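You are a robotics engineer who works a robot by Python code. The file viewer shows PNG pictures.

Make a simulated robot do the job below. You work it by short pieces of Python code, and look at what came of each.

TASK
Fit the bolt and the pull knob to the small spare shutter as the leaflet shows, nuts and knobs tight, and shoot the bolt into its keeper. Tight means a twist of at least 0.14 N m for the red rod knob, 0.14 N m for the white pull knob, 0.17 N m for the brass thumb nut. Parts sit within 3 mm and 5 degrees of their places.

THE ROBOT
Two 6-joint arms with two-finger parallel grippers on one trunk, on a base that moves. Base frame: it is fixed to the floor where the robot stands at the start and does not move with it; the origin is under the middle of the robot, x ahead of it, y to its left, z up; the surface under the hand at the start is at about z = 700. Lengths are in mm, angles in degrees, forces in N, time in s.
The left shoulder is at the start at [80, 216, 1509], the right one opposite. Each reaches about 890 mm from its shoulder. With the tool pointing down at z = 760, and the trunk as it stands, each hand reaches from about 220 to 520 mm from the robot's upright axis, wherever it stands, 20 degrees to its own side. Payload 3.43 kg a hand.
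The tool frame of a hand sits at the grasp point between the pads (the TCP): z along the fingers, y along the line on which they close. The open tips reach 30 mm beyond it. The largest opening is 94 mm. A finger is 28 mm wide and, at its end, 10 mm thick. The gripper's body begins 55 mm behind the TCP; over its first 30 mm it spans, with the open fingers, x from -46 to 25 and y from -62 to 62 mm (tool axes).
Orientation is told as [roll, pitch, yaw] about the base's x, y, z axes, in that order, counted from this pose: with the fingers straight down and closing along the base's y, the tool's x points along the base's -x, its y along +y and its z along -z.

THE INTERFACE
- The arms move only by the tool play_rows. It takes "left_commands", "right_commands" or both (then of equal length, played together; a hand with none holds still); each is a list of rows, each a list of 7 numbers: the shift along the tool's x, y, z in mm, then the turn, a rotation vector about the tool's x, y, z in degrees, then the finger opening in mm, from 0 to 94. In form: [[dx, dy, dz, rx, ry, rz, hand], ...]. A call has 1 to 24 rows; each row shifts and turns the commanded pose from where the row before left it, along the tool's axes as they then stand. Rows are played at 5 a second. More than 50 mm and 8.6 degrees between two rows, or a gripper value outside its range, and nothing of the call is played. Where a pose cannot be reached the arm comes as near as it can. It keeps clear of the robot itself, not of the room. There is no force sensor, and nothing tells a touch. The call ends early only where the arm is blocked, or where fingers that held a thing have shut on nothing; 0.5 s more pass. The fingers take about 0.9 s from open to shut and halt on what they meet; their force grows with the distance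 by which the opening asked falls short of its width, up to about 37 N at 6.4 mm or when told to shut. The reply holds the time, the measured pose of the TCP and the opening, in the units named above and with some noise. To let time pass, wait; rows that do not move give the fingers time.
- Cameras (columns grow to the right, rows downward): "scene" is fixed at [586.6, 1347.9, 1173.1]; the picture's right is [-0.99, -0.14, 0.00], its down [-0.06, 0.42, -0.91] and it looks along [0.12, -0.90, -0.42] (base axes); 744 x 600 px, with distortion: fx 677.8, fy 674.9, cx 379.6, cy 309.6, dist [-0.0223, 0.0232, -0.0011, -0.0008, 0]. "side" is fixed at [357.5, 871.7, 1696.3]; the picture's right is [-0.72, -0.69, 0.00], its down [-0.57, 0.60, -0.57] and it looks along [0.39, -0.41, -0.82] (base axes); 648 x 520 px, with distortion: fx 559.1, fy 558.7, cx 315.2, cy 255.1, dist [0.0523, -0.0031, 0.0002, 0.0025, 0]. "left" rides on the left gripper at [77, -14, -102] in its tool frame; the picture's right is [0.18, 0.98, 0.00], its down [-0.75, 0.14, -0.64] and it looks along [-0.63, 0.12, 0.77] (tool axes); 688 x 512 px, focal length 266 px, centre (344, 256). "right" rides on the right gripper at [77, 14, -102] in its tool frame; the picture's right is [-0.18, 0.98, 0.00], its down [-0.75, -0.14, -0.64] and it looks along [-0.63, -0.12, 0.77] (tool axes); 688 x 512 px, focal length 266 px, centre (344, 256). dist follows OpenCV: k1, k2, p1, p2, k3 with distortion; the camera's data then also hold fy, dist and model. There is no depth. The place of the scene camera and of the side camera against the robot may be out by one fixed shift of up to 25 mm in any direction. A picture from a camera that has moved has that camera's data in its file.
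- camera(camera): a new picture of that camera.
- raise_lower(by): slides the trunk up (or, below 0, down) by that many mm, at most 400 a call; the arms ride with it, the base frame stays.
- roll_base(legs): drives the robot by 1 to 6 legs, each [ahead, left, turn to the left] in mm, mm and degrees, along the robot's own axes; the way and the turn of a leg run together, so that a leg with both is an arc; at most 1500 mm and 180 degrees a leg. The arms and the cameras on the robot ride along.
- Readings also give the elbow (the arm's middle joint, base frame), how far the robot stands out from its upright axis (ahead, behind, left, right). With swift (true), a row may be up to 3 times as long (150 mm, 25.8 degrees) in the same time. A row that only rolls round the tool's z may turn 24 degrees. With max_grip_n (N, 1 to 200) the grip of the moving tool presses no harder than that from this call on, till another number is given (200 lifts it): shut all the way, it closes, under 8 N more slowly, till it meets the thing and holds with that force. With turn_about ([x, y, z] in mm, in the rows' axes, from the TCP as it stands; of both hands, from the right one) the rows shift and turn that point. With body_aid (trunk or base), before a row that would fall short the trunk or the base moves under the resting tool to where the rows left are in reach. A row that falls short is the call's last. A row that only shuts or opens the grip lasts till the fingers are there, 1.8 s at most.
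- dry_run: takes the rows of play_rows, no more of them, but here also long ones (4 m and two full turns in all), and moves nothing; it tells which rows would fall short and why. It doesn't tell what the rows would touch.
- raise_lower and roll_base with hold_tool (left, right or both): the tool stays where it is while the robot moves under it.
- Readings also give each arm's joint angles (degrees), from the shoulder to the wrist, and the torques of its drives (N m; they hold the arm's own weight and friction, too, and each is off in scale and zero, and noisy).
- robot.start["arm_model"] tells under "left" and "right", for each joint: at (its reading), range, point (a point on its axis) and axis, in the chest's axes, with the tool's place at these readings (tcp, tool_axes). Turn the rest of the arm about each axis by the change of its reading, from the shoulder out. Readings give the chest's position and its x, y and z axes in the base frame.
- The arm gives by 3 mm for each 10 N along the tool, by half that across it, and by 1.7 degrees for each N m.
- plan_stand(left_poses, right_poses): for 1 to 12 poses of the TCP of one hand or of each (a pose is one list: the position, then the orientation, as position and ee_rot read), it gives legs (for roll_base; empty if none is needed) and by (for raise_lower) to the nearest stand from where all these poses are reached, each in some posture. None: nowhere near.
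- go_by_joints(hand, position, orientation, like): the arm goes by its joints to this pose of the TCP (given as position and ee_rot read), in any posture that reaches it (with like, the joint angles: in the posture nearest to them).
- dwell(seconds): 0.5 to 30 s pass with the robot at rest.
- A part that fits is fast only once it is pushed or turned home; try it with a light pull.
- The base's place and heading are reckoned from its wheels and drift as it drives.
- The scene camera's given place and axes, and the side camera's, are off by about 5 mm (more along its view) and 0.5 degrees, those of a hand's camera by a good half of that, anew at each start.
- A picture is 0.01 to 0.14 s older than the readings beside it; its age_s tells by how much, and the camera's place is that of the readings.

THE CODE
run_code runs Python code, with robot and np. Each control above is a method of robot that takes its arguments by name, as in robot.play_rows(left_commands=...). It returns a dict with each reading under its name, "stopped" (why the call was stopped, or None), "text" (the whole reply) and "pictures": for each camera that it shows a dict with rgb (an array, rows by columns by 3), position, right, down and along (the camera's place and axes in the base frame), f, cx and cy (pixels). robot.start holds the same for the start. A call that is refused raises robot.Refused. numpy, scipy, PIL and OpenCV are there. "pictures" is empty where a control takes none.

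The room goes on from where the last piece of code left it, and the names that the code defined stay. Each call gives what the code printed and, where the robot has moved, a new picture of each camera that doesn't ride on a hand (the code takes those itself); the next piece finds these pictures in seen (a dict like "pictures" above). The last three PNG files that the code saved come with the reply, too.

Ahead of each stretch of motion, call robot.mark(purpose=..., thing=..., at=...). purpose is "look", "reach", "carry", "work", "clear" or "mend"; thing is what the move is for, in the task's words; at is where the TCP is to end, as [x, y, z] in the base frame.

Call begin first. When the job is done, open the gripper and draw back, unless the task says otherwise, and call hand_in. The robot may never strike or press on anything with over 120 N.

Request:
begin()

```text
The code runs in /workdir/runs/start0.
time_s: 0.0
left_position: [494.4, 259.3, 1056.6]
left_ee_rot: [-0.1, -0.1, 0.0]
left_finger_gap: 94.2
left_joint angles: [6.0, 12.2, 0.0, 102.6, 0.0, -114.8, -6.0]
left_joint torques: [-0.46, 16.96, 0.41, 7.95, 0.01, -0.02, -0.03]
left_elbow: [192.1, 225.1, 1162.6]
right_position: [543.8, -103.0, 1014.2]
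right_ee_rot: [0.0, 0.0, 0.0]
right_finger_gap: 94.2
right_joint angles: [-13.6, 20.1, 0.0, 83.4, 0.0, -103.5, 13.6]
right_joint torques: [-0.54, 11.69, 0.51, 5.1, 0.01, -0.09, -0.02]
right_elbow: [234.9, -176.2, 1184.7]
trunk travel left (down, up): [-840.0, 0.0]
robot x, y, heading: [0.9, 1.6, -0.1]
stands out: [590.0, 332.0, 321.0, 304.0]
chest position: [0.3, 0.7, 1508.9]
chest axes: [[1.0, 0.0, -0.0002], [0.0, 1.0, 0.0], [0.0002, 0.0, 1.0]]
at 0 s; pictures: scene, side
```

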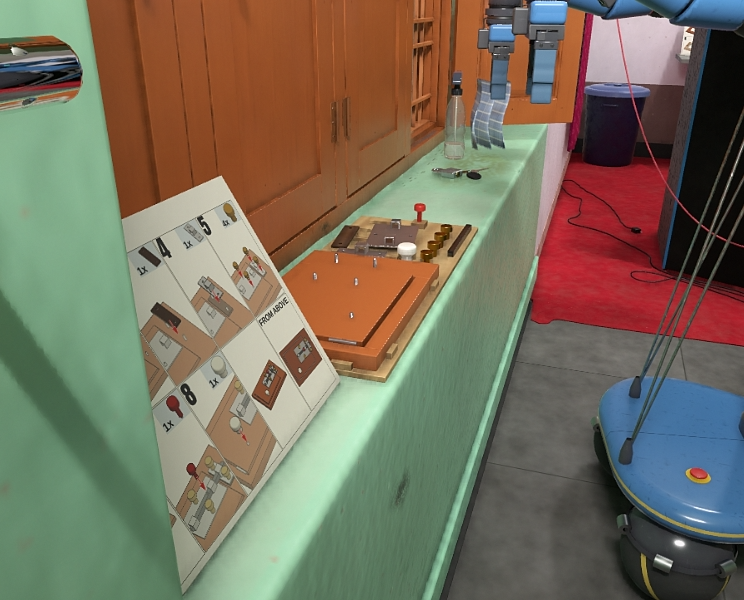

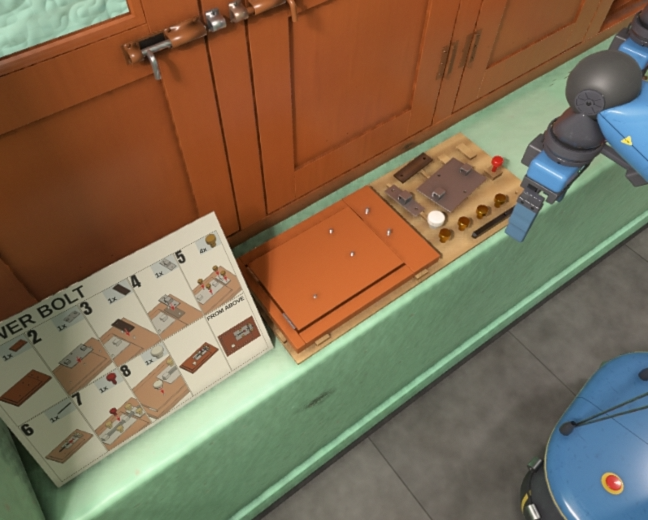

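```python
from PIL import Image
import cv2, os
print(robot.start.keys())
print(robot.start['arm_model'])
P={}
for c in ['scene','side','left','right']:
    r=robot.camera(camera=c)
    P[c]=r['pictures'][c]
    print(c,{k:v for k,v in P[c].items() if k!='rgb'})
def save(p,name,box=None,s=1):
    im=Image.fromarray(p['rgb'] if isinstance(p,dict) else p)
    if box: im=im.crop(box)
    if s!=1: im=im.resize((int(im.width*s),int(im.height*s)),Image.BICUBIC)
    im.save(name)
save(P['left'],'l.png',s=1.5);save(P['right'],'r.png',s=1.5)
save(P['side'],'s.png',(0,200,290,500),4)
```

```text
dict_keys(['stopped', 'text', 'time_s', 'left_position', 'left_ee_rot', 'left_finger_gap', 'left_joint angles', 'left_joint torques', 'left_elbow', 'right_position', 'right_ee_rot', 'right_finger_gap', 'right_joint angles', 'right_joint torques', 'right_elbow', 'trunk travel left (down, up)', 'robot x, y, heading', 'stands out', 'chest position', 'chest axes', 'pictures', 'arm_model'])
{'left': {'at': [5.98, 12.18, 0.0, 102.58, 0.0, -114.75, -5.98], 'range': [[-107.0, 107.0], [-66.0, 124.0], [0.0, 0.0], [2.0, 147.0], [-164.0, 164.0], [-115.0, 115.0], [-172.0, 172.0]], 'point': [[79.6, 215.6, 102.1], [79.6, 215.6, 0.2], [102.5, 218.0, -106.0], [191.8, 227.3, -346.2], [299.0, 238.5, -337.2], [494.0, 259.0, -246.8], [494.0, 259.0, -316.8]], 'axis': [[-0.0002, 0.0, 1.0], [0.1041, -0.9946, 0.0], [0.0, 0.0, 0.0], [0.1041, -0.9946, 0.0], [-0.9031, -0.0945, -0.419], [0.1041, -0.9946, -0.0001], [-0.0003, -0.0001, 1.0]], 'slides': [False, False, False, False, False, False, False], 'tcp': [494.0, 259.0, -451.8], 'tool_axes': [[-1.0, 0.0, -0.0003], [0.0, 1.0, 0.0001], [0.0003, 0.0001, -1.0]]}, 'right': {'at': [-13.6, 20.09, 0.0, 83.44, 0.0, -103.53, 13.6], 'range': [[-107.0, 107.0], [-66.0, 124.0], [0.0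, 0.0], [2.0, 147.0], [-164.0, 164.0], [-115.0, 115.0], [-172.0, 172.0]], 'point': [[79.6, -215.7, 102.1], [79.6, -215.7, 0.2], [116.0, -206.9, -101.9], [234.5, -178.2, -327.4], [339.0, -153.0, -339.6], [543.0, -103.6, -289.0], [543.0, -103.6, -359.0]], 'axis': [[0.0002, 0.0, -1.0], [0.2351, -0.972, 0.0], [0.0, 0.0, 0.0], [0.2351, -0.972, 0.0], [0.9449, 0.2286, 0.2343], [0.2351, -0.972, 0.0001], [0.0003, 0.0, -1.0]], 'slides': [False, False, False, False, False, False, False], 'tcp': [543.1, -103.6, -494.0], 'tool_axes': [[-1.0, -0.0001, -0.0003], [-0.0001, 1.0, 0.0], [0.0003, 0.0, -1.0]]}}
scene {'position': array([ 586.6, 1347.9, 1173.1]), 'right': array([-0.9906, -0.1367,  0.    ]), 'down': array([-0.058 ,  0.4201, -0.9056]), 'along': array([ 0.1238, -0.8971, -0.4241]), 'f': 677.8, 'cx': 379.6, 'cy': 309.6, 'fy': 674.9, 'dist': array([-0.0223,  0.0232, -0.0011, -0.0008,  0.    ]), 'model': 'radial', 'age_s': 0.068}
side {'position': array([ 357.5,  871.7, 1696.3]), 'right': array([-0.7247, -0.689 ,  0.    ]), 'down': array([-0.5681,  0.5976, -0.5658]), 'along': array([ 0.3899, -0.4101, -0.8245]), 'f': 559.1, 'cx': 315.2, 'cy': 255.1, 'fy': 558.7, 'dist': array([ 0.0523, -0.0031,  0.0002,  0.0025,  0.    ]), 'model': 'radial', 'age_s': 0.089}
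left {'position': array([ 416.5,  244.6, 1158. ]), 'right': array([-0.1837,  0.983 , -0.0012]), 'down': array([0.7536, 0.1417, 0.6419]), 'along': array([ 0.6312,  0.1169, -0.7668]), 'f': 266.4, 'cx': 344.0, 'cy': 256.0, 'age_s': 0.063}
right {'position': array([ 465.7,  -88. , 1115.5]), 'right': array([0.1849, 0.9827, 0.001 ]), 'down': array([ 0.7537, -0.1425,  0.6416]), 'along': array([ 0.6307, -0.1179, -0.767 ]), 'f': 266.4, 'cx': 344.0, 'cy': 256.0, 'age_s': 0.081}
at 0 s; pictures: l.png, r.png, s.png
```

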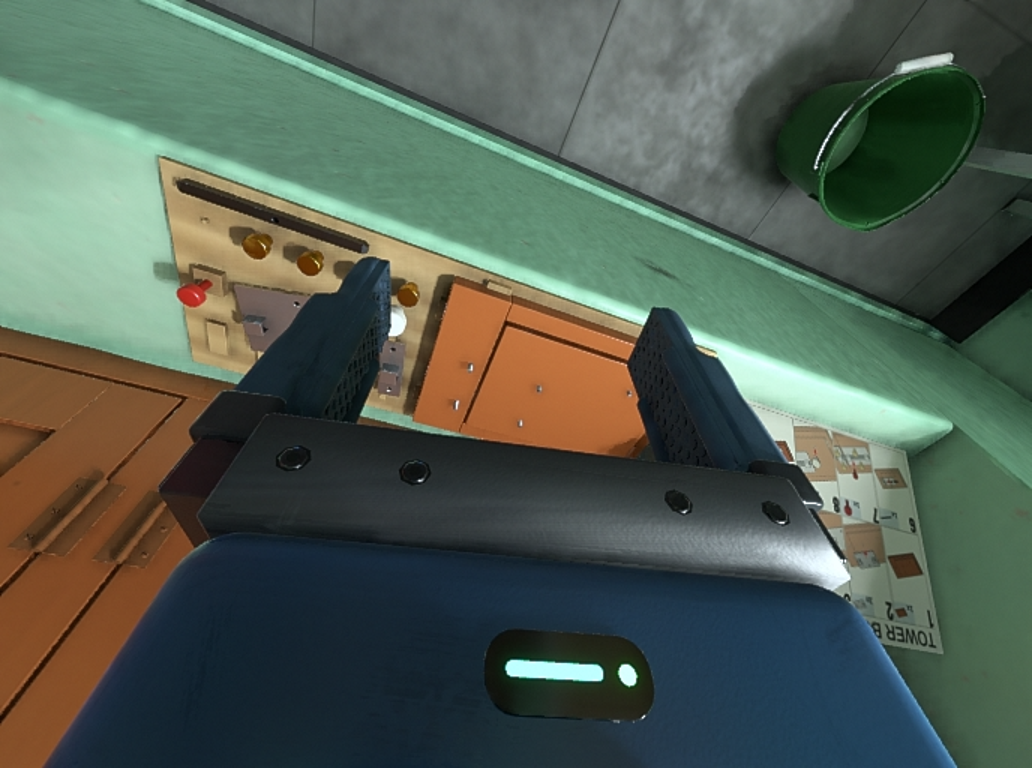

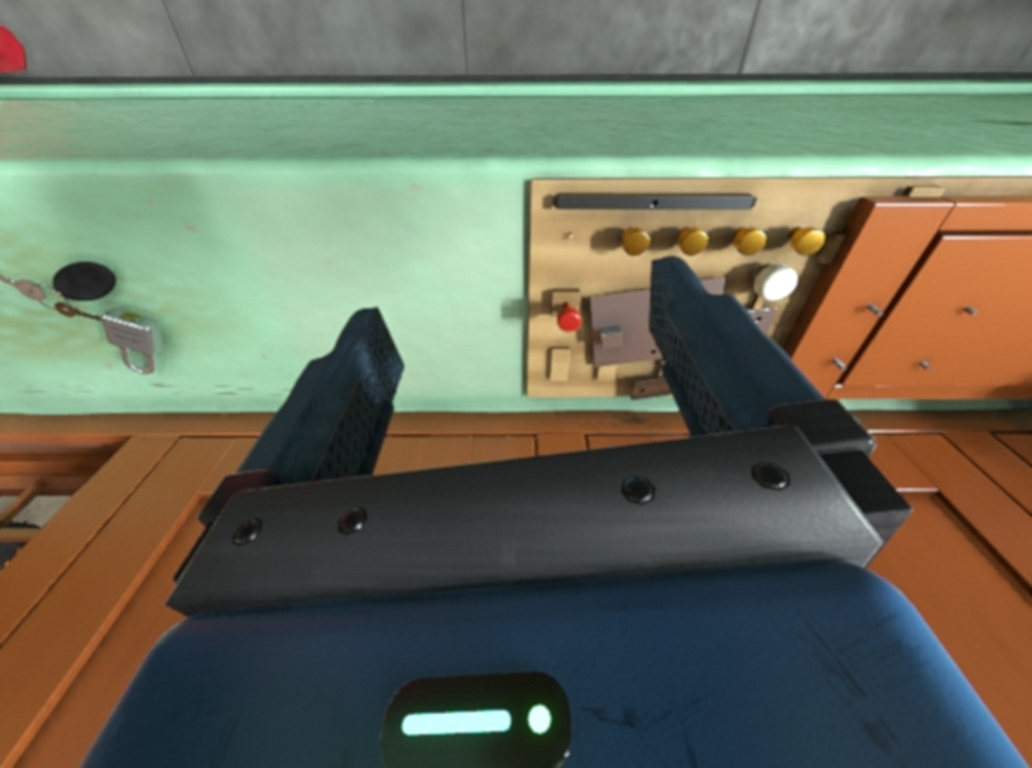

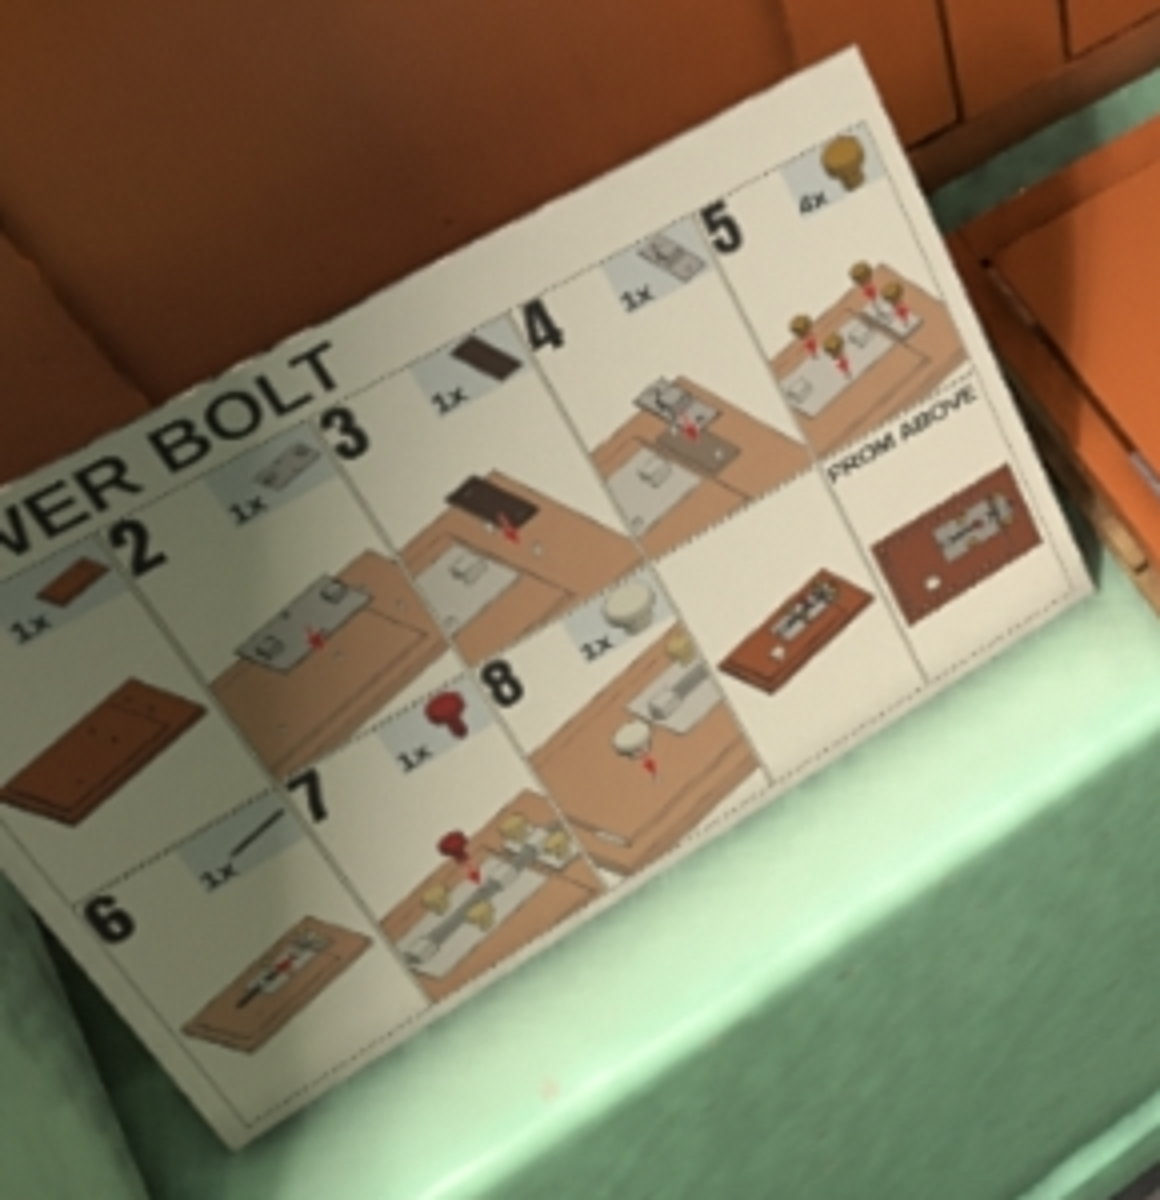

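```python
def grab(c,n=4):
    ps=[robot.camera(camera=c)['pictures'][c] for i in range(n)]
    p=dict(ps[-1])
    p['rgb']=np.clip(np.mean([q['rgb'].astype(float) for q in ps],0)+.5,0,255).astype(np.uint8)
    for k in ['position','right','down','along']:
        p[k]=np.mean([q[k] for q in ps],0)
    return p
for c in ['scene','side','left','right']:
    P[c]=grab(c,6)
P0=dict(P)
save(P['scene'],'a.png',(110,170,350,600),3)
save(P['scene'],'b.png',(270,190,490,390),5)
save(P['side'],'c.png',(360,120,540,270),6)
print(robot.camera(camera='side')['text'])
```

```text
taken
at 0 s; pictures: a.png, b.png, c.png
```

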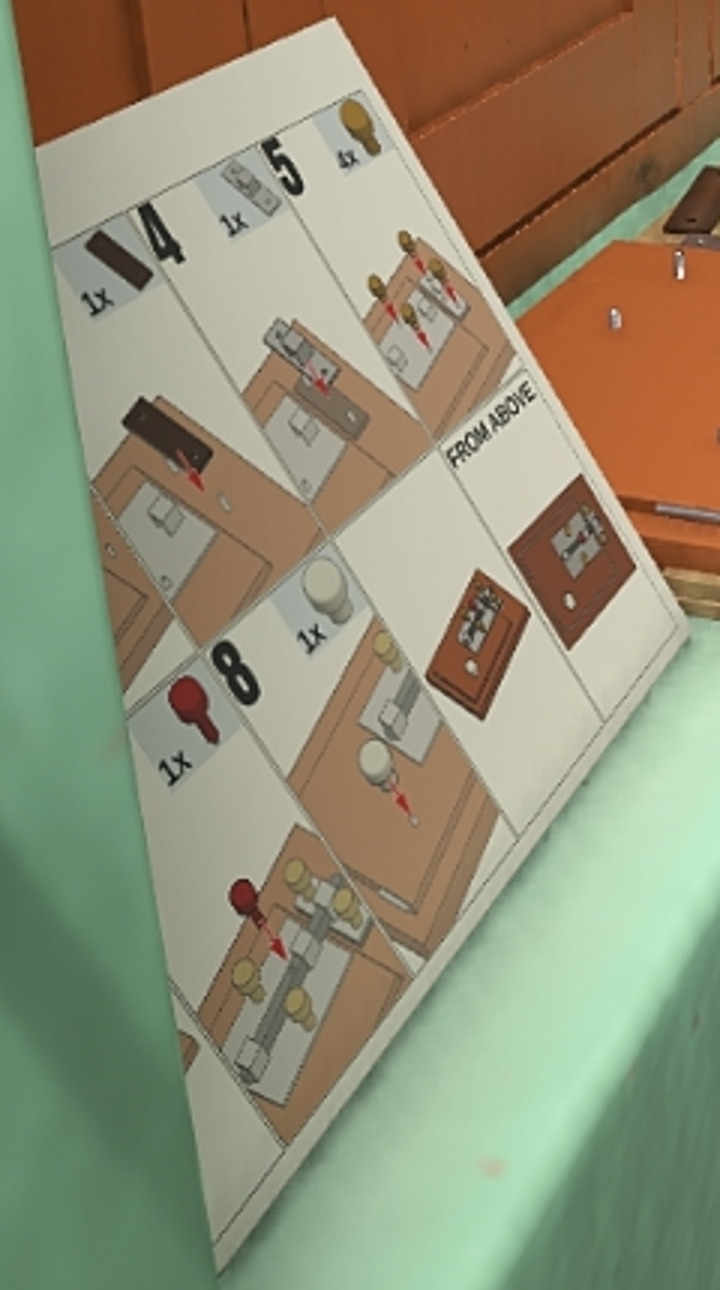

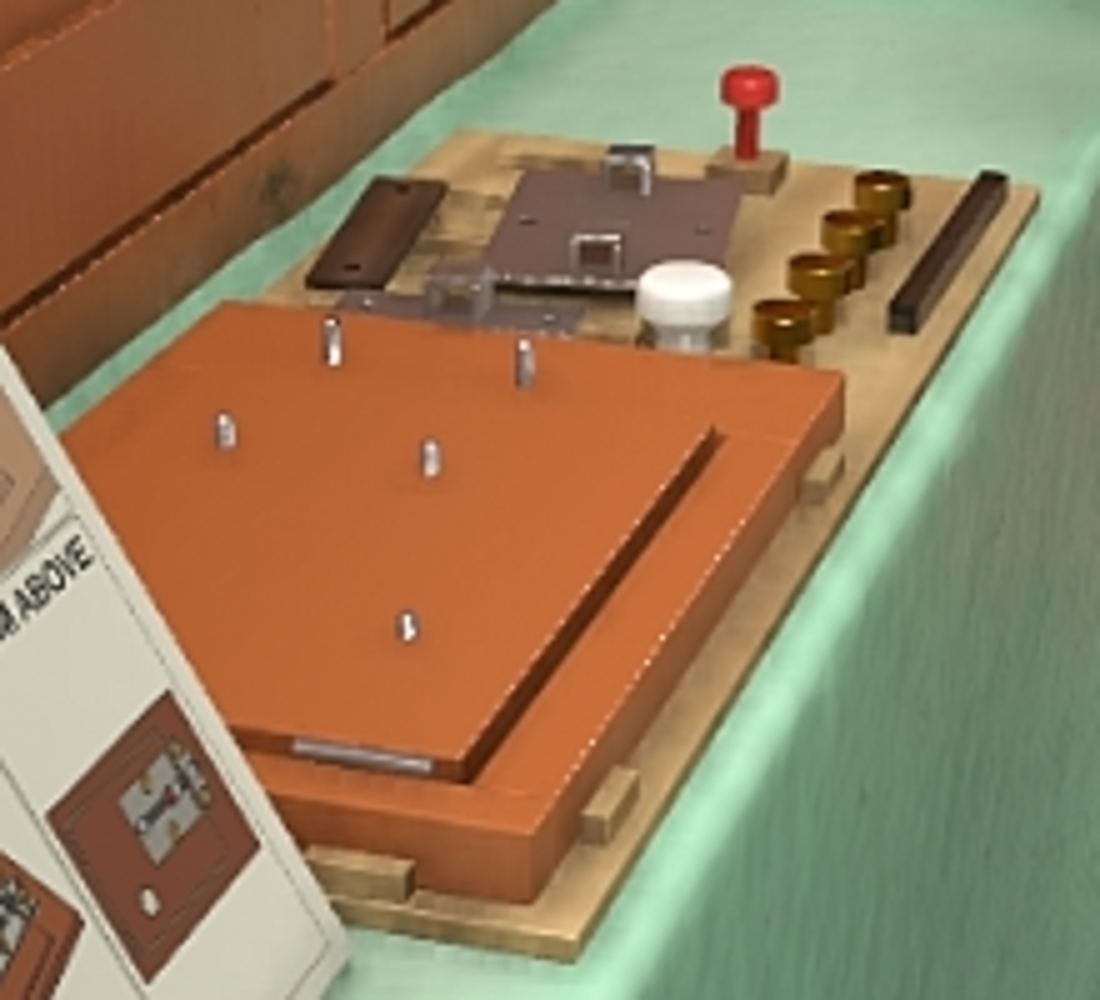

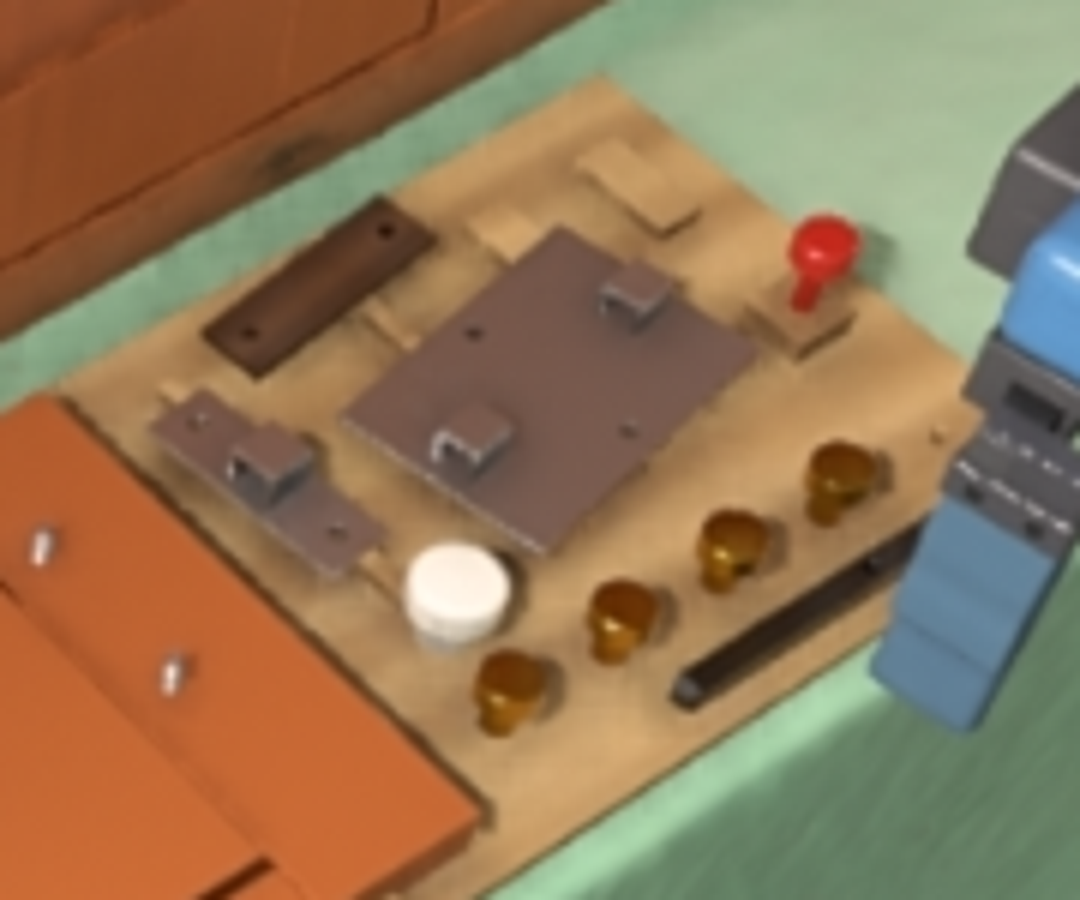

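```python
from scipy.spatial.transform import Rotation as Rot
from scipy.optimize import least_squares
def Rc(p):
    M=np.array([p['right'],p['down'],p['along']],float)
    u,s,vt=np.linalg.svd(M); return u@vt
def K(p): return np.array([[p['f'],0,p['cx']],[0,p.get('fy',p['f']),p['cy']],[0,0,1.]])
def proj(p,X):
    X=np.asarray(X,float); sh=X.shape[:-1]
    c=(X.reshape(-1,3)-p['position'])@Rc(p).T
    x=c[:,0]/c[:,2];y=c[:,1]/c[:,2]
    if 'dist' in p:
        k1,k2,p1,p2,k3=p['dist'];r2=x*x+y*y;k=1+k1*r2+k2*r2**2+k3*r2**3
        x,y=x*k+2*p1*x*y+p2*(r2+2*x*x),y*k+p1*(r2+2*y*y)+2*p2*x*y
    return np.stack([x*p['f']+p['cx'],y*p.get('fy',p['f'])+p['cy']],-1).reshape(sh+(2,))
def ray(p,uv):
    u=cv2.undistortPoints(np.array([[uv]],float),K(p),np.array(p.get('dist',np.zeros(5)),float))[0,0]
    d=Rc(p).T@np.array([u[0],u[1],1]);return d/np.linalg.norm(d)
def onz(p,uv,z):
    d=ray(p,uv);return p['position']+d*(z-p['position'][2])/d[2]
def tri(obs):
    A=np.zeros((3,3));b=np.zeros(3)
    for p,uv in obs:
        d=ray(p,uv);M=np.eye(3)-np.outer(d,d);A+=M;b+=M@p['position']
    X=np.linalg.solve(A,b)
    return X,[np.round(proj(p,X)-uv,1) for p,uv in obs]
np.set_printoptions(precision=2,suppress=True,linewidth=150)
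def cz(box,s,u,v): return (box[0]+(u+.5)/s-.5,box[1]+(v+.5)/s-.5)
sc=lambda u,v:cz((270,190),5,u,v); sd=lambda u,v:cz((360,120),6,u,v); h=lambda u,v:cz((0,0),1.5,u,v)
pts={'red':[sc(749,75),sd(826,242),h(191,294),h(569,318)],
'white':[sc(684,280),sd(457,585),None,h(778,283)],
'ks1':[sc(332,317),sd(42,532),h(455,405),h(841,364)],
'ks2':[sc(525,340),sd(174,658),h(470,368),h(877,312)],
'nut1':[sc(783,312),sd(512,676),h(408,294),h(810,241)],
'nut4':[sc(881,183),sd(842,468),h(256,246),h(637,241)],
'trayc':[sc(462,129),sd(603,75),h(191,362),h(528,395)],
}
for k,v in pts.items():
    ob=[(P[c],uv) for c,uv in zip(['scene','side','left','right'],v) if uv]
    print(k,'all',*tri(ob)); print('   fixed',*tri(ob[:2]))
    if len(ob)==4: print('   hands',*tri(ob[2:]))
# leaflet rectified
src=np.float32([cz((0,200),4,*q) for q in [(866,118),(1076,592),(250,1128),(100,521)]])
dst=np.float32([(1500,20),(1500,920),(20,920),(316,20)])
H=cv2.getPerspectiveTransform(src,dst)
w=cv2.warpPerspective(P['side']['rgb'],H,(1520,940),flags=cv2.INTER_LANCZOS4)
save(np.clip(w*1.4,0,255).astype(np.uint8),'a.png')
```

```text
red all [687.95 -73.88 755.15] [array([3.6, 1.5]), array([-2.2, -0.8]), array([-1.1,  0.5]), array([-0.1,  2. ])]
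   fixed [690.13 -78.23 754.59] [array([2.8, 1.2]), array([-2. , -2.1])]
   hands [686.94 -73.19 752.88] [array([-0. , -0.6]), array([0.1, 0.6])]
white all [695.71 140.69 737.51] [array([3.3, 1.3]), array([-1.8, -1.6]), array([-0.2,  1.1])]
   fixed [696.58 139.76 737.3 ] [array([2.9, 1.2]), array([-1.8, -2. ])]
ks1 all [813.   230.57 746.5 ] [array([3.6, 3. ]), array([-0.3, -0.9]), array([0.2, 1.6]), array([-0.3,  1.8])]
   fixed [814.08 234.07 751.23] [array([2.5, 1.2]), array([-1.5, -1.6])]
   hands [808.71 229.8  746.45] [array([-0. ,  0.1]), array([-0. , -0.1])]
ks2 all [742.19 243.35 747.87] [array([3.2, 2.1]), array([-0.8, -1.1]), array([-0.2,  1.6]), array([-0.2,  0.5])]
   fixed [743.22 244.94 750.35] [array([2.5, 1.1]), array([-1.5, -1.7])]
   hands [740.34 243.3  747.12] [array([-0.1,  0.6]), array([-0.1, -0.8])]
nut1 all [656.07 160.65 735.14] [array([3.7, 0.7]), array([-1.7, -0.8]), array([0.1, 1.4]), array([-1.4,  0.8])]
   fixed [658.31 156.49 732.76] [array([2.6, 1.1]), array([-1.6, -1.9])]
   hands [653.41 160.8  736.93] [array([-0. ,  0.5]), array([-0.1, -0.6])]
nut4 all [626.97  -1.12 734.54] [array([3.6, 0.6]), array([-2.4, -0.9]), array([-0.2,  0.2]), array([-0.8,  1.6])]
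   fixed [628.88  -7.67 731.26] [array([2.8, 1.1]), array([-1.9, -2.1])]
   hands [625.31  -0.09 735.34] [array([-0. , -0.5]), array([0.1, 0.5])]
trayc all [ 826.72 -140.43  707.64] [array([2.7, 0.2]), array([-2.4, -1.2]), array([ 0.9, -1.6]), array([-0.6,  1.5])]
   fixed [ 828.7  -147.97  703.07] [array([2.4, 1.1]), array([-1.6, -1.7])]
   hands [ 822.97 -138.03  712.28] [array([ 0.2, -1.5]), array([0.3, 1.5])]
at 0 s; pictures: a.png
```

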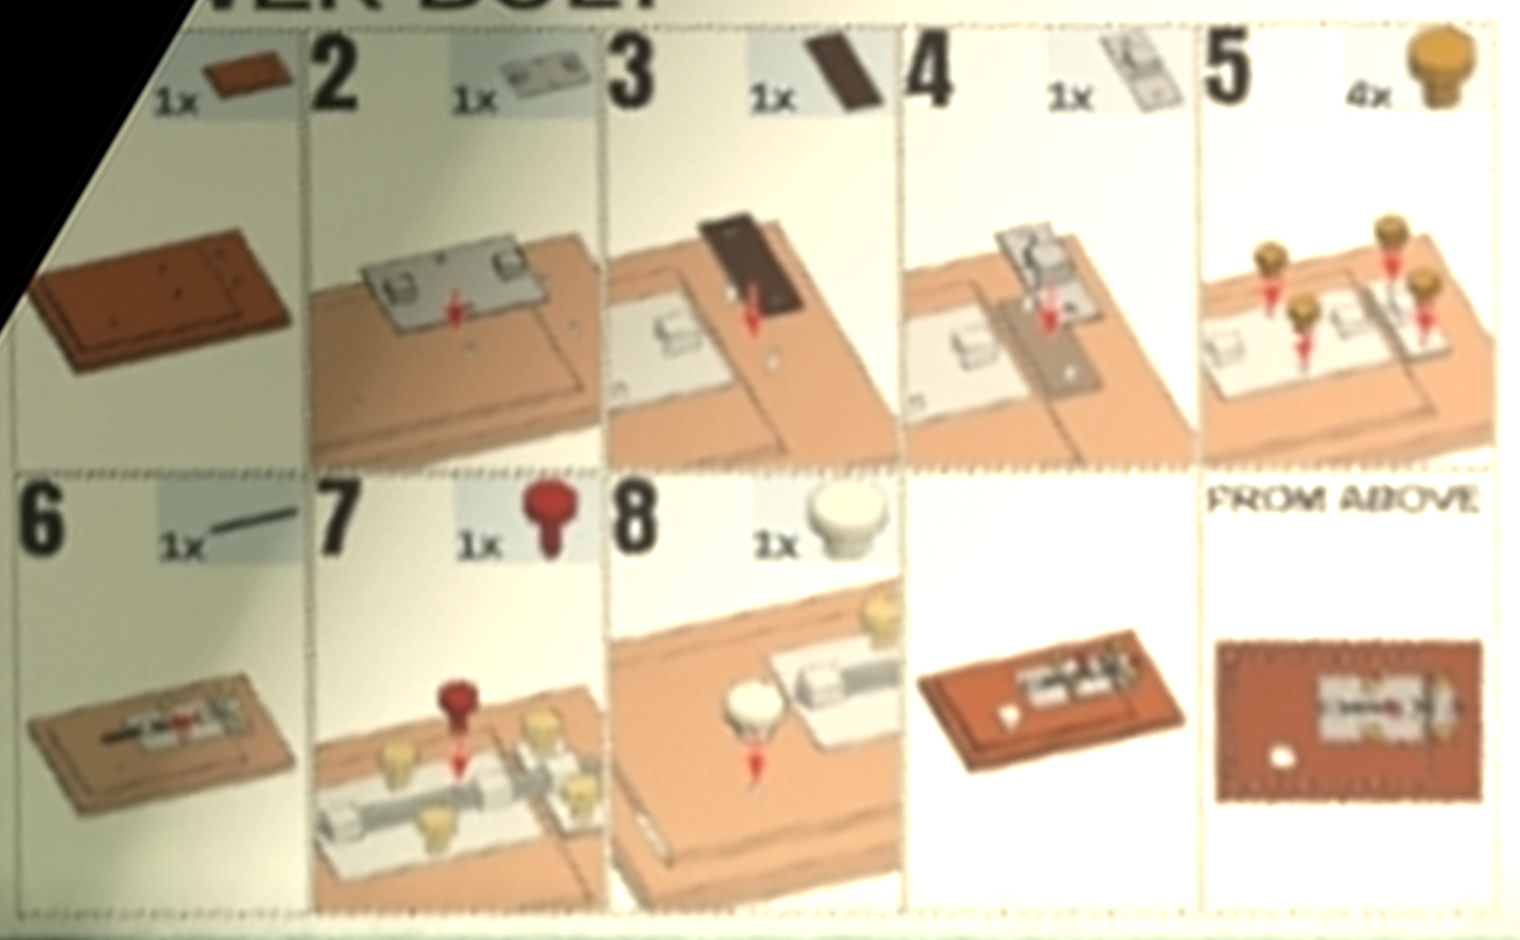

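```python
src=np.float32([cz((110,170),3,*q) for q in [(360,90),(676,628),(285,1148),(137,208)]])
dst=np.float32([(1500,20),(1500,1420),(60,1420),(540,20)])
H=cv2.getPerspectiveTransform(src,dst)
w=cv2.warpPerspective(P['scene']['rgb'],np.array([[.8,0,300],[0,.8,0],[0,0,1]])@H,(1520,1150),flags=cv2.INTER_LANCZOS4)
save(np.clip(w*1.4,0,255).astype(np.uint8),'a.png')
save(P['right'],'b.png',(340,105,688,285),4.4)
save(P['left'],'c.png',(95,90,445,315),4.4)
```

```text
at 0 s; pictures: a.png, b.png, c.png
```

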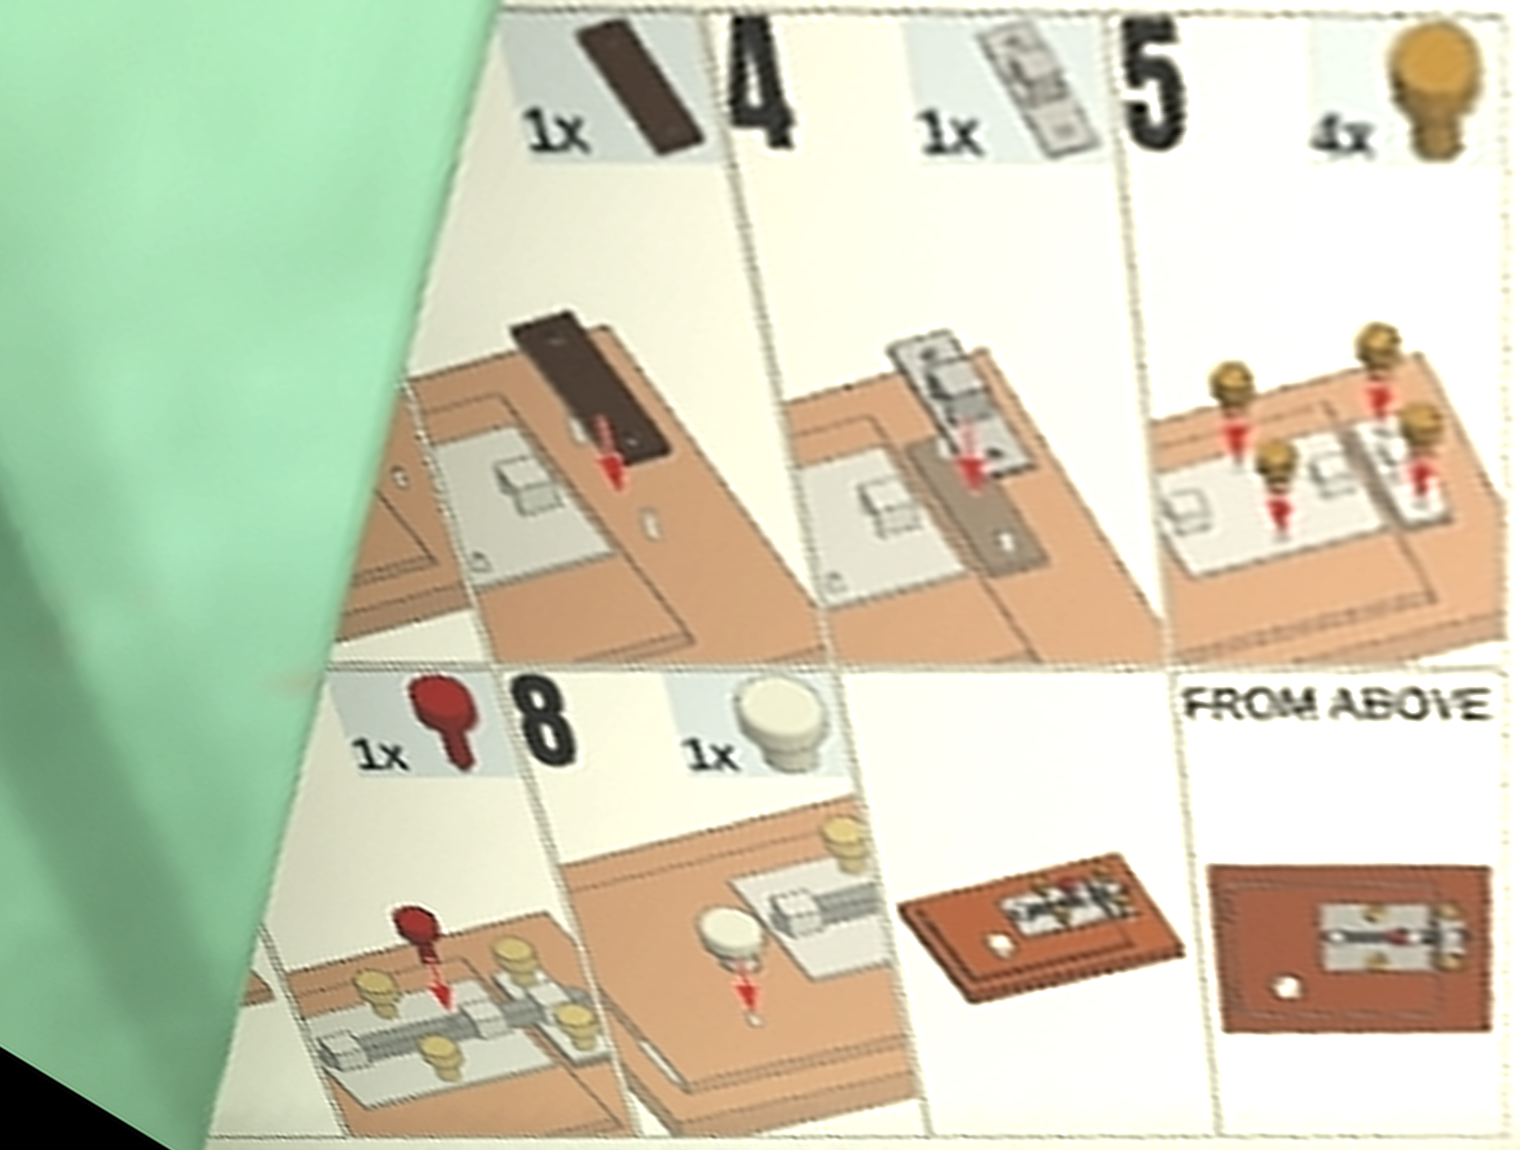

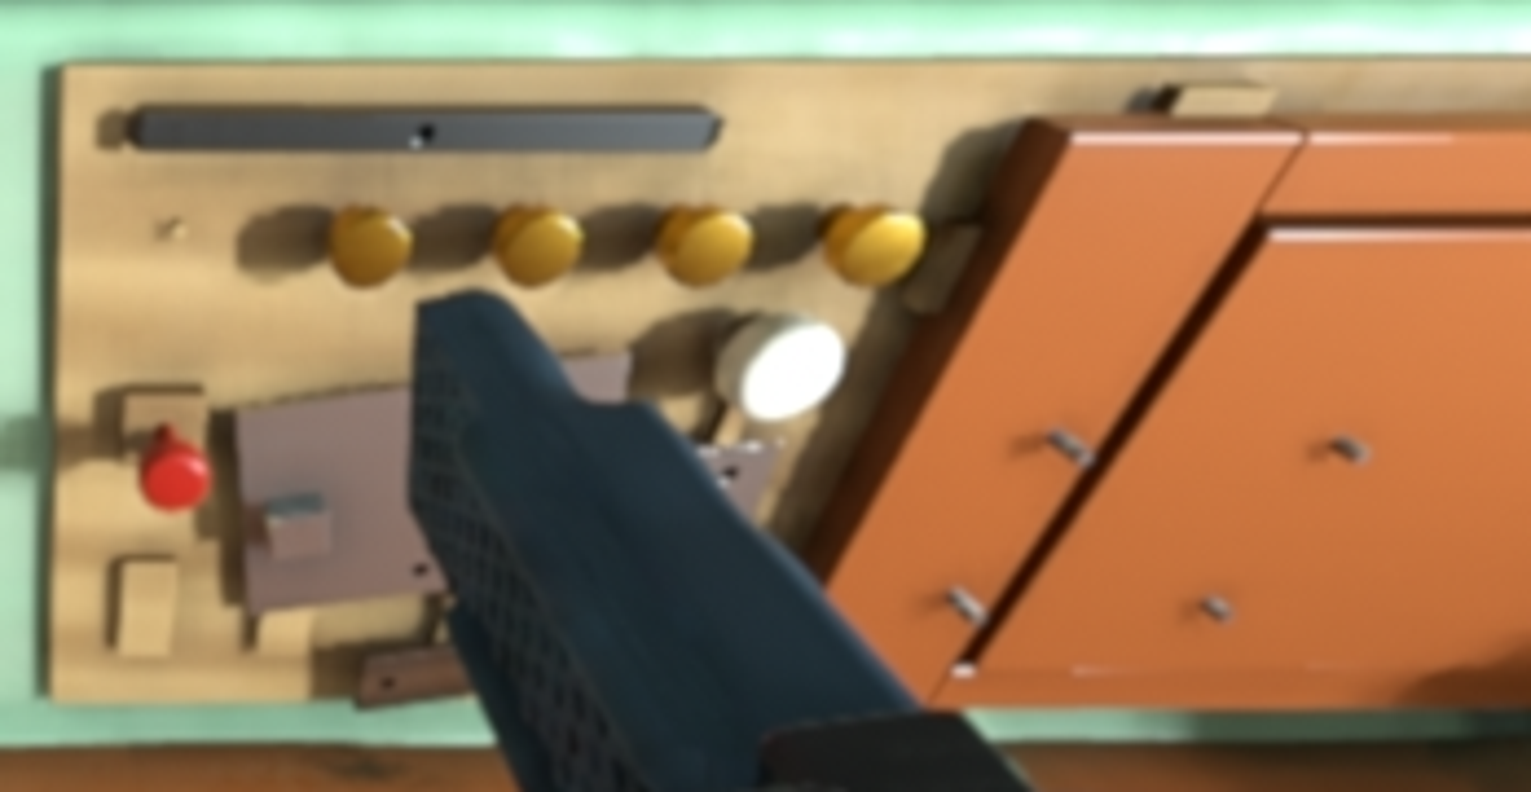

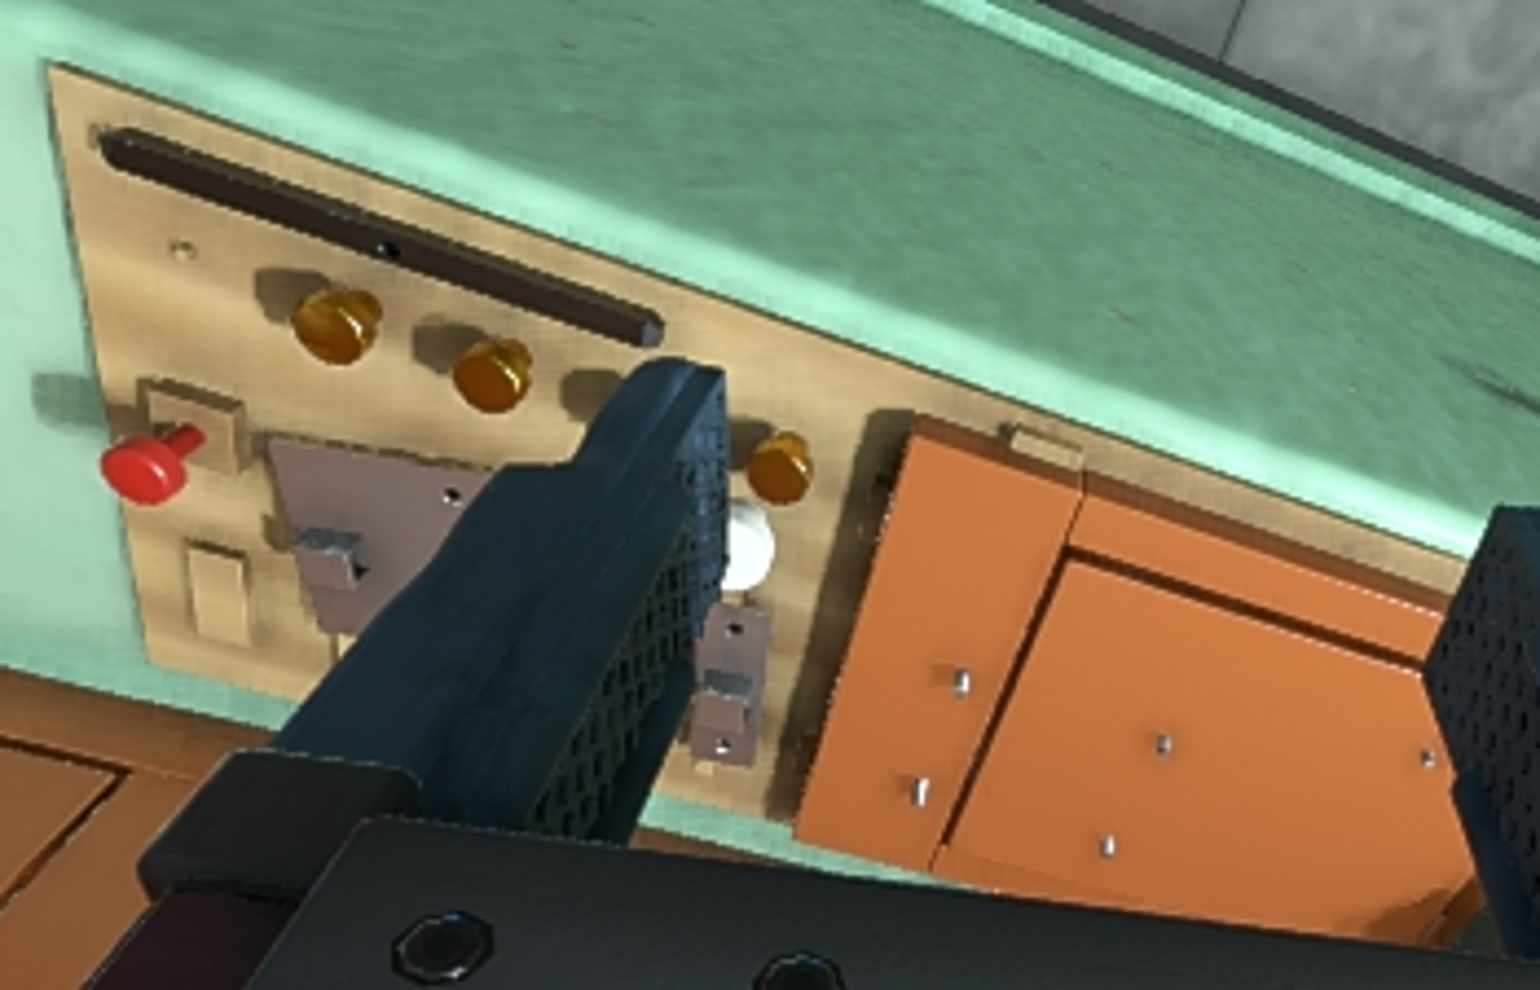

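```python
save(P['side'],'a.png',(230,175,450,370),6)
```

```text
at 0 s; pictures: a.png
```

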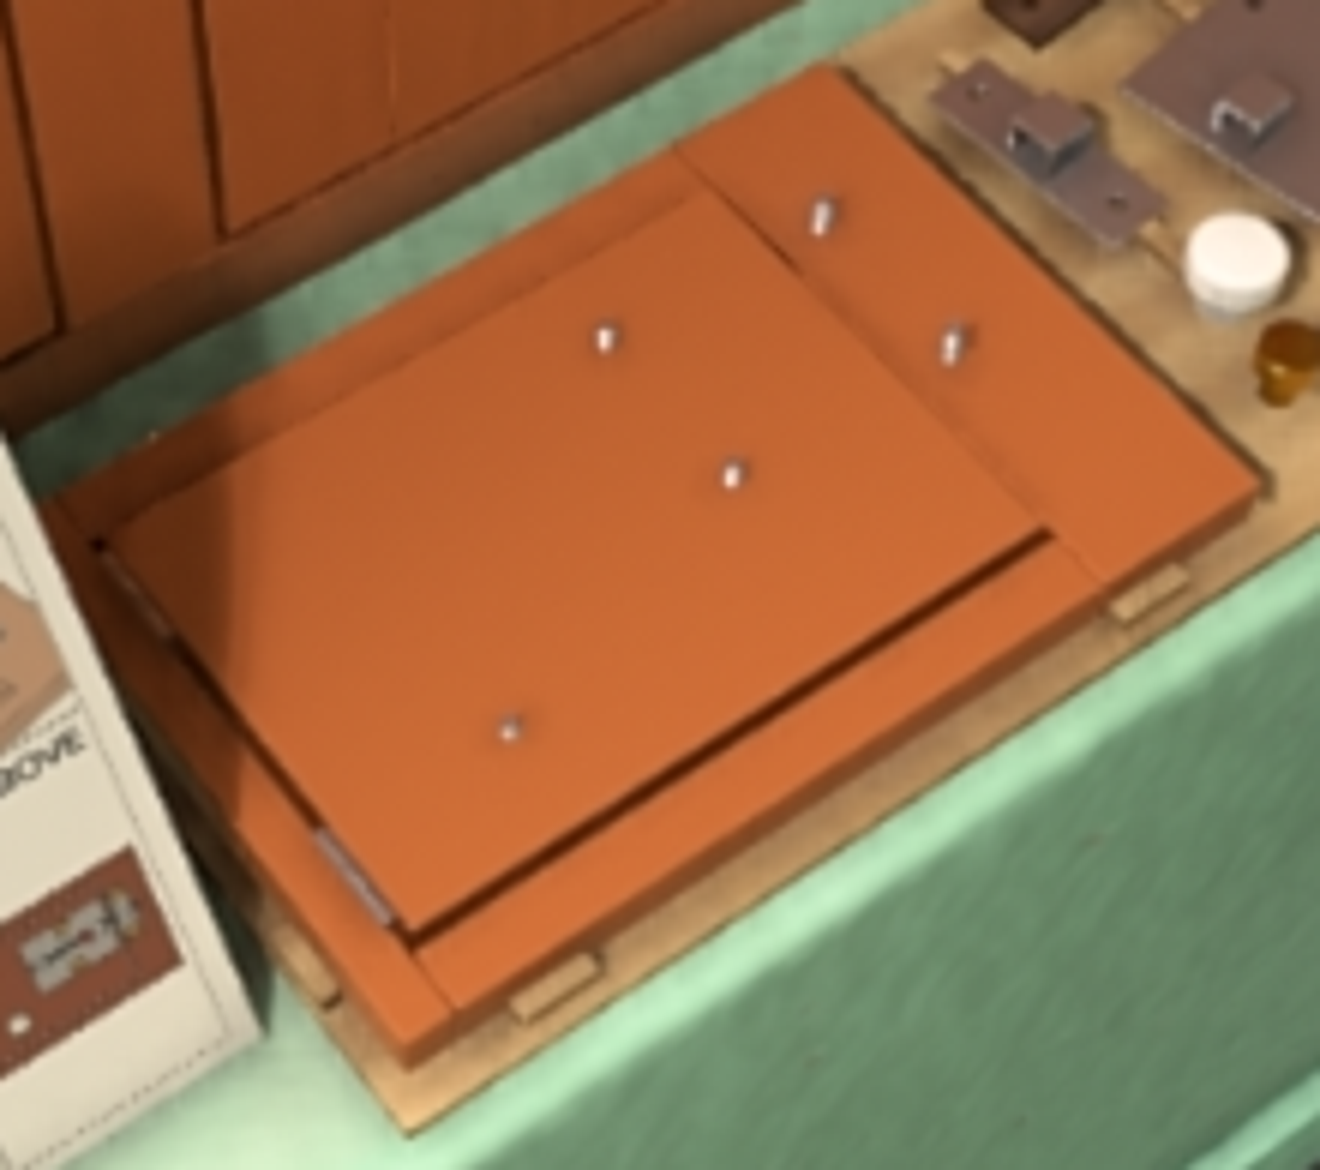

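```python
s2=lambda u,v:cz((230,175),6,u,v); rr=lambda u,v:cz((340,105),4.4,u,v); ll=lambda u,v:cz((95,90),4.4,u,v)
N=None
OB={ # scene, side, left, right
'tray_fr':[sc(462,129),sd(603,75),ll(148,661),rr(50,697)],
'tray_nr':[sc(1040,188),N,ll(50,65),rr(62,65)],
'tray_nl':[sc(580,942),s2(409,1130),N,N],
'fr_fr':[sc(222,302),sd(50,394),ll(795,835),N],
'fr_nr':[sc(843,372),sd(483,810),ll(913,433),rr(1070,135)],
'fr_nl':[sc(532,833),s2(403,1047),N,N],
'lf_nr':[sc(713,427),sd(265,855),ll(1070,560),rr(1270,232)],
'lf_nl':[sc(465,762),s2(411,931),N,N],
'kf':[sc(332,317),s2(823,202),ll(920,801),rr(980,617)],
'kn':[sc(525,340),s2(955,330),ll(961,690),rr(1085,458)],
'pf':[sc(225,414),s2(606,328),ll(1108,852),rr(1225,612)],
'pn':[sc(430,440),s2(733,464),ll(1164,750),rr(1359,455)],
'w':[sc(407,613),s2(510,720),ll(1430,761),N],
'plh_f':[sc(528,220),sd(474,332),N,rr(421,570)],
'plh_n':[sc(703,229),sd(629,430),ll(451,495),N],
'pl_fr':[sc(524,171),sd(560,226),ll(321,630),rr(248,613)],
'pl_nr':[sc(745,181),sd(758,350),ll(268,440),rr(236,410)],
'pl_nl':[N,sd(541,549),N,rr(630,354)],
'pk_r':[sc(403,189),sd(386,231),N,rr(388,683)],
'pk_l':[sc(352,267),sd(249,333),N,N],
'kh_f':[sc(368,303),sd(198,420),ll(722,745),N],
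'kh_n':[sc(549,319),sd(336,532),ll(735,628),rr(727,475)],
'peg':[N,sd(937,433),ll(181,248),rr(172,228)],
'rodh':[N,sd(876,563),ll(388,248),rr(424,133)],
'n4':[sc(881,180),sd(842,466),ll(330,333),rr(371,252)],
'n3':[sc(851,220),sd(735,533),ll(488,383),rr(541,251)],
'n2':[sc(818,264),sd(624,603),N,rr(710,249)],
'n1':[sc(783,310),sd(512,674),ll(779,476),rr(880,248)],
'red':[sc(749,75),sd(826,241),ll(140,477),rr(176,483)],
'white':[sc(684,280),sd(457,583),N,rr(792,372)],
}
cams=['scene','side','left','right']
def adj(p,d):
    q=dict(p);q['position']=p['position']+d[:3]
    M=Rc(p)@Rot.from_rotvec(np.radians(d[3:6])).as_matrix().T
    q['right'],q['down'],q['along']=M;return q
names=list(OB)
X0=np.array([tri([(P0[c],uv) for c,uv in zip(cams,OB[n]) if uv])[0] for n in names])
groups=[['tray_fr','tray_nr','tray_nl'],['fr_fr','fr_nr','fr_nl'],['lf_nr','lf_nl'],['kf','kn'],['pf','pn'],['n1','n2','n3','n4'],['plh_f','plh_n','pl_fr','pl_nr','pl_nl'],['pk_r','pk_l'],['kh_f','kh_n']]
def res(v):
    d=v[:24].reshape(4,6);sh=v[24:27];X=v[27:].reshape(-1,3);r=[]
    for i,c in enumerate(cams):
        dd=d[i].copy()
        if i<2: dd[:3]+=sh
        q=adj(P0[c],dd);U=proj(q,X)
        for j,n in enumerate(names):
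            if OB[n][i]: r+=list((U[j]-OB[n][i])/.4)
        r+=list(d[i,:3]/(4 if i<2 else 2))+list(d[i,3:]/(.4 if i<2 else .25))
    r+=list(sh/12)
    for g in groups:
        z=np.array([X[names.index(n),2] for n in g]);r+=list((z-z.mean())/.2)
    return np.array(r)
s=least_squares(res,np.r_[np.zeros(27),X0.ravel()],loss='soft_l1')
print(s.cost,len(s.fun));d=s.x[:24].reshape(4,6);print(d,s.x[24:27])
W=dict(zip(names,s.x[27:].reshape(-1,3)))
for n in names: print(n,W[n])
DC={c:d[i]+(np.r_[s.x[24:27],0,0,0] if i<2 else 0) for i,c in enumerate(cams)}
for a,b in [('kf','kn'),('pf','pn'),('plh_f','plh_n'),('pk_r','pk_l'),('kh_f','kh_n'),('tray_nl','tray_nr'),('fr_nl','fr_nr'),('pf','kf'),('pn','kn'),('pl_fr','pl_nr'),('pl_nl','pl_nr')]:
    v=W[a]-W[b];print(a,b,np.linalg.norm(v[:2]).round(1),np.degrees(np.arctan2(v[1],v[0])).round(1))
```

```text
44.4658250736874 250
[[ 0.11  0.54 -0.07 -0.37  0.27 -0.36]
 [ 0.26 -0.97 -0.85 -0.18 -0.11  0.15]
 [-0.7   0.14  2.6   0.2   0.1  -0.15]
 [ 0.59 -0.04 -1.85 -0.01 -0.16  0.16]] [  3.41  -3.85 -11.03]
tray_fr [ 824.05 -139.62  707.41]
tray_nr [560.62 -90.86 707.36]
tray_nl [680.59 578.6  707.35]
fr_fr [864.37 170.07 731.61]
fr_nr [630.93 211.56 731.66]
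fr_nl [694.63 566.6  731.66]
lf_nr [672.16 281.57 737.25]
lf_nl [717.34 538.87 737.27]
kf [811.92 232.17 749.52]
kn [741.33 244.36 749.54]
pf [829.55 327.52 748.81]
pn [759.14 340.44 748.83]
w [745.23 465.67 746.33]
plh_f [771.12  23.42 719.55]
plh_n [698.86  22.96 719.5 ]
pl_fr [781.61 -46.91 719.43]
pl_nr [686.24 -45.73 719.43]
pl_nl [688.42  94.11 719.52]
pk_r [825.43   9.57 726.15]
pk_l [831.32  88.9  726.06]
kh_f [818.77 131.47 719.7 ]
kh_n [747.18 138.65 719.67]
peg [616.32 -62.54 711.52]
rodh [597.1   18.17 722.5 ]
n4 [627.02  -1.24 736.19]
n3 [636.69  52.84 736.21]
n2 [646.43 106.98 736.16]
n1 [656.09 161.01 736.18]
red [688.04 -72.54 757.67]
white [694.92 141.62 738.67]
kf kn 71.6 -9.8
pf pn 71.6 -10.4
plh_f plh_n 72.3 0.4
pk_r pk_l 79.5 -94.2
kh_f kh_n 71.9 -5.7
tray_nl tray_nr 680.1 79.8
fr_nl fr_nr 360.7 79.8
pf kf 97.0 79.5
pn kn 97.7 79.5
pl_fr pl_nr 95.4 -0.7
pl_nl pl_nr 139.9 89.1
at 0 s; pictures: none, as the robot has not moved
```

```python
C0={c:adj(P0[c],DC[c]) for c in cams}
TH=-10.2
def Rz(a): return Rot.from_euler('z',a,degrees=True).as_matrix()
RW=Rz(TH)
toW=lambda X:np.asarray(X,float)@RW
toB=lambda X:np.asarray(X,float)@RW.T
def ortho(p,z,xr,yr,s=3,grid=20,frame=toB):
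    xs=np.arange(xr[1],xr[0],-1/s);ys=np.arange(yr[1],yr[0],-1/s)
    G=np.stack(list(np.meshgrid(xs,ys,indexing='ij'))+[np.full((len(xs),len(ys)),z)],-1)
    U=proj(p,frame(G)).astype(np.float32)
    im=cv2.remap(p['rgb'],U[...,0],U[...,1],cv2.INTER_CUBIC)
    if grid:
        o=im.copy()
        for x in np.arange(np.ceil(xr[0]/grid)*grid,xr[1],grid):
            r=int(round((xr[1]-x)*s));cv2.line(o,(0,r),(im.shape[1],r),(0,255,255),1)
        for y in np.arange(np.ceil(yr[0]/grid)*grid,yr[1],grid):
            c=int(round((yr[1]-y)*s));cv2.line(o,(c,0),(c,im.shape[0]),(0,255,255),1)
        im=cv2.addWeighted(im,.75,o,.25,0)
        for x in np.arange(np.ceil(xr[0]/grid)*grid,xr[1],grid):
            cv2.putText(im,'%g'%x,(0,int((xr[1]-x)*s)),0,.4,(255,255,0),1)
        for y in np.arange(np.ceil(yr[0]/grid)*grid,yr[1],grid):
            cv2.putText(im,'%g'%y,(int((yr[1]-y)*s),10),0,.4,(255,255,0),1)
    return im
for n in names: print(n,toW(W[n]))
save(ortho(C0['side'],720,(540,900),(-20,360),3.4),'a.png')
save(ortho(C0['scene'],720,(540,900),(-20,360),3.4),'b.png')
save(ortho(C0['side'],700,(400,1100),(-300,1300),.95,100),'c.png')
```

```text
tray_fr [835.75   8.52 707.41]
tray_nr [567.85   9.85 707.36]
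tray_nl [567.38 689.98 707.35]
fr_fr [820.6  320.45 731.61]
fr_nr [583.49 319.94 731.66]
fr_nl [583.31 680.66 731.66]
lf_nr [611.67 396.15 737.25]
lf_nl [610.58 657.38 737.27]
kf [757.98 372.28 749.52]
kn [686.34 371.77 749.54]
pf [758.44 469.25 748.81]
pn [686.85 469.49 748.83]
w [650.99 590.28 746.33]
plh_f [754.79 159.6  719.55]
plh_n [683.75 146.36 719.5 ]
pl_fr [777.56  92.25 719.43]
pl_nr [683.49  76.51 719.43]
pl_nl [660.88 214.53 719.52]
pk_r [810.69 155.59 726.15]
pk_l [802.44 234.71 726.06]
kh_f [782.55 274.38 719.7 ]
kh_n [710.82 268.78 719.67]
peg [617.66  47.59 711.52]
rodh [584.45 123.62 722.5 ]
n4 [617.33 109.81 736.19]
n3 [617.27 164.76 736.21]
n2 [617.27 219.76 736.16]
n1 [617.2  274.65 736.18]
red [690.01  50.45 757.67]
white [658.86 262.44 738.67]
at 0 s; pictures: a.png, b.png, c.png
```

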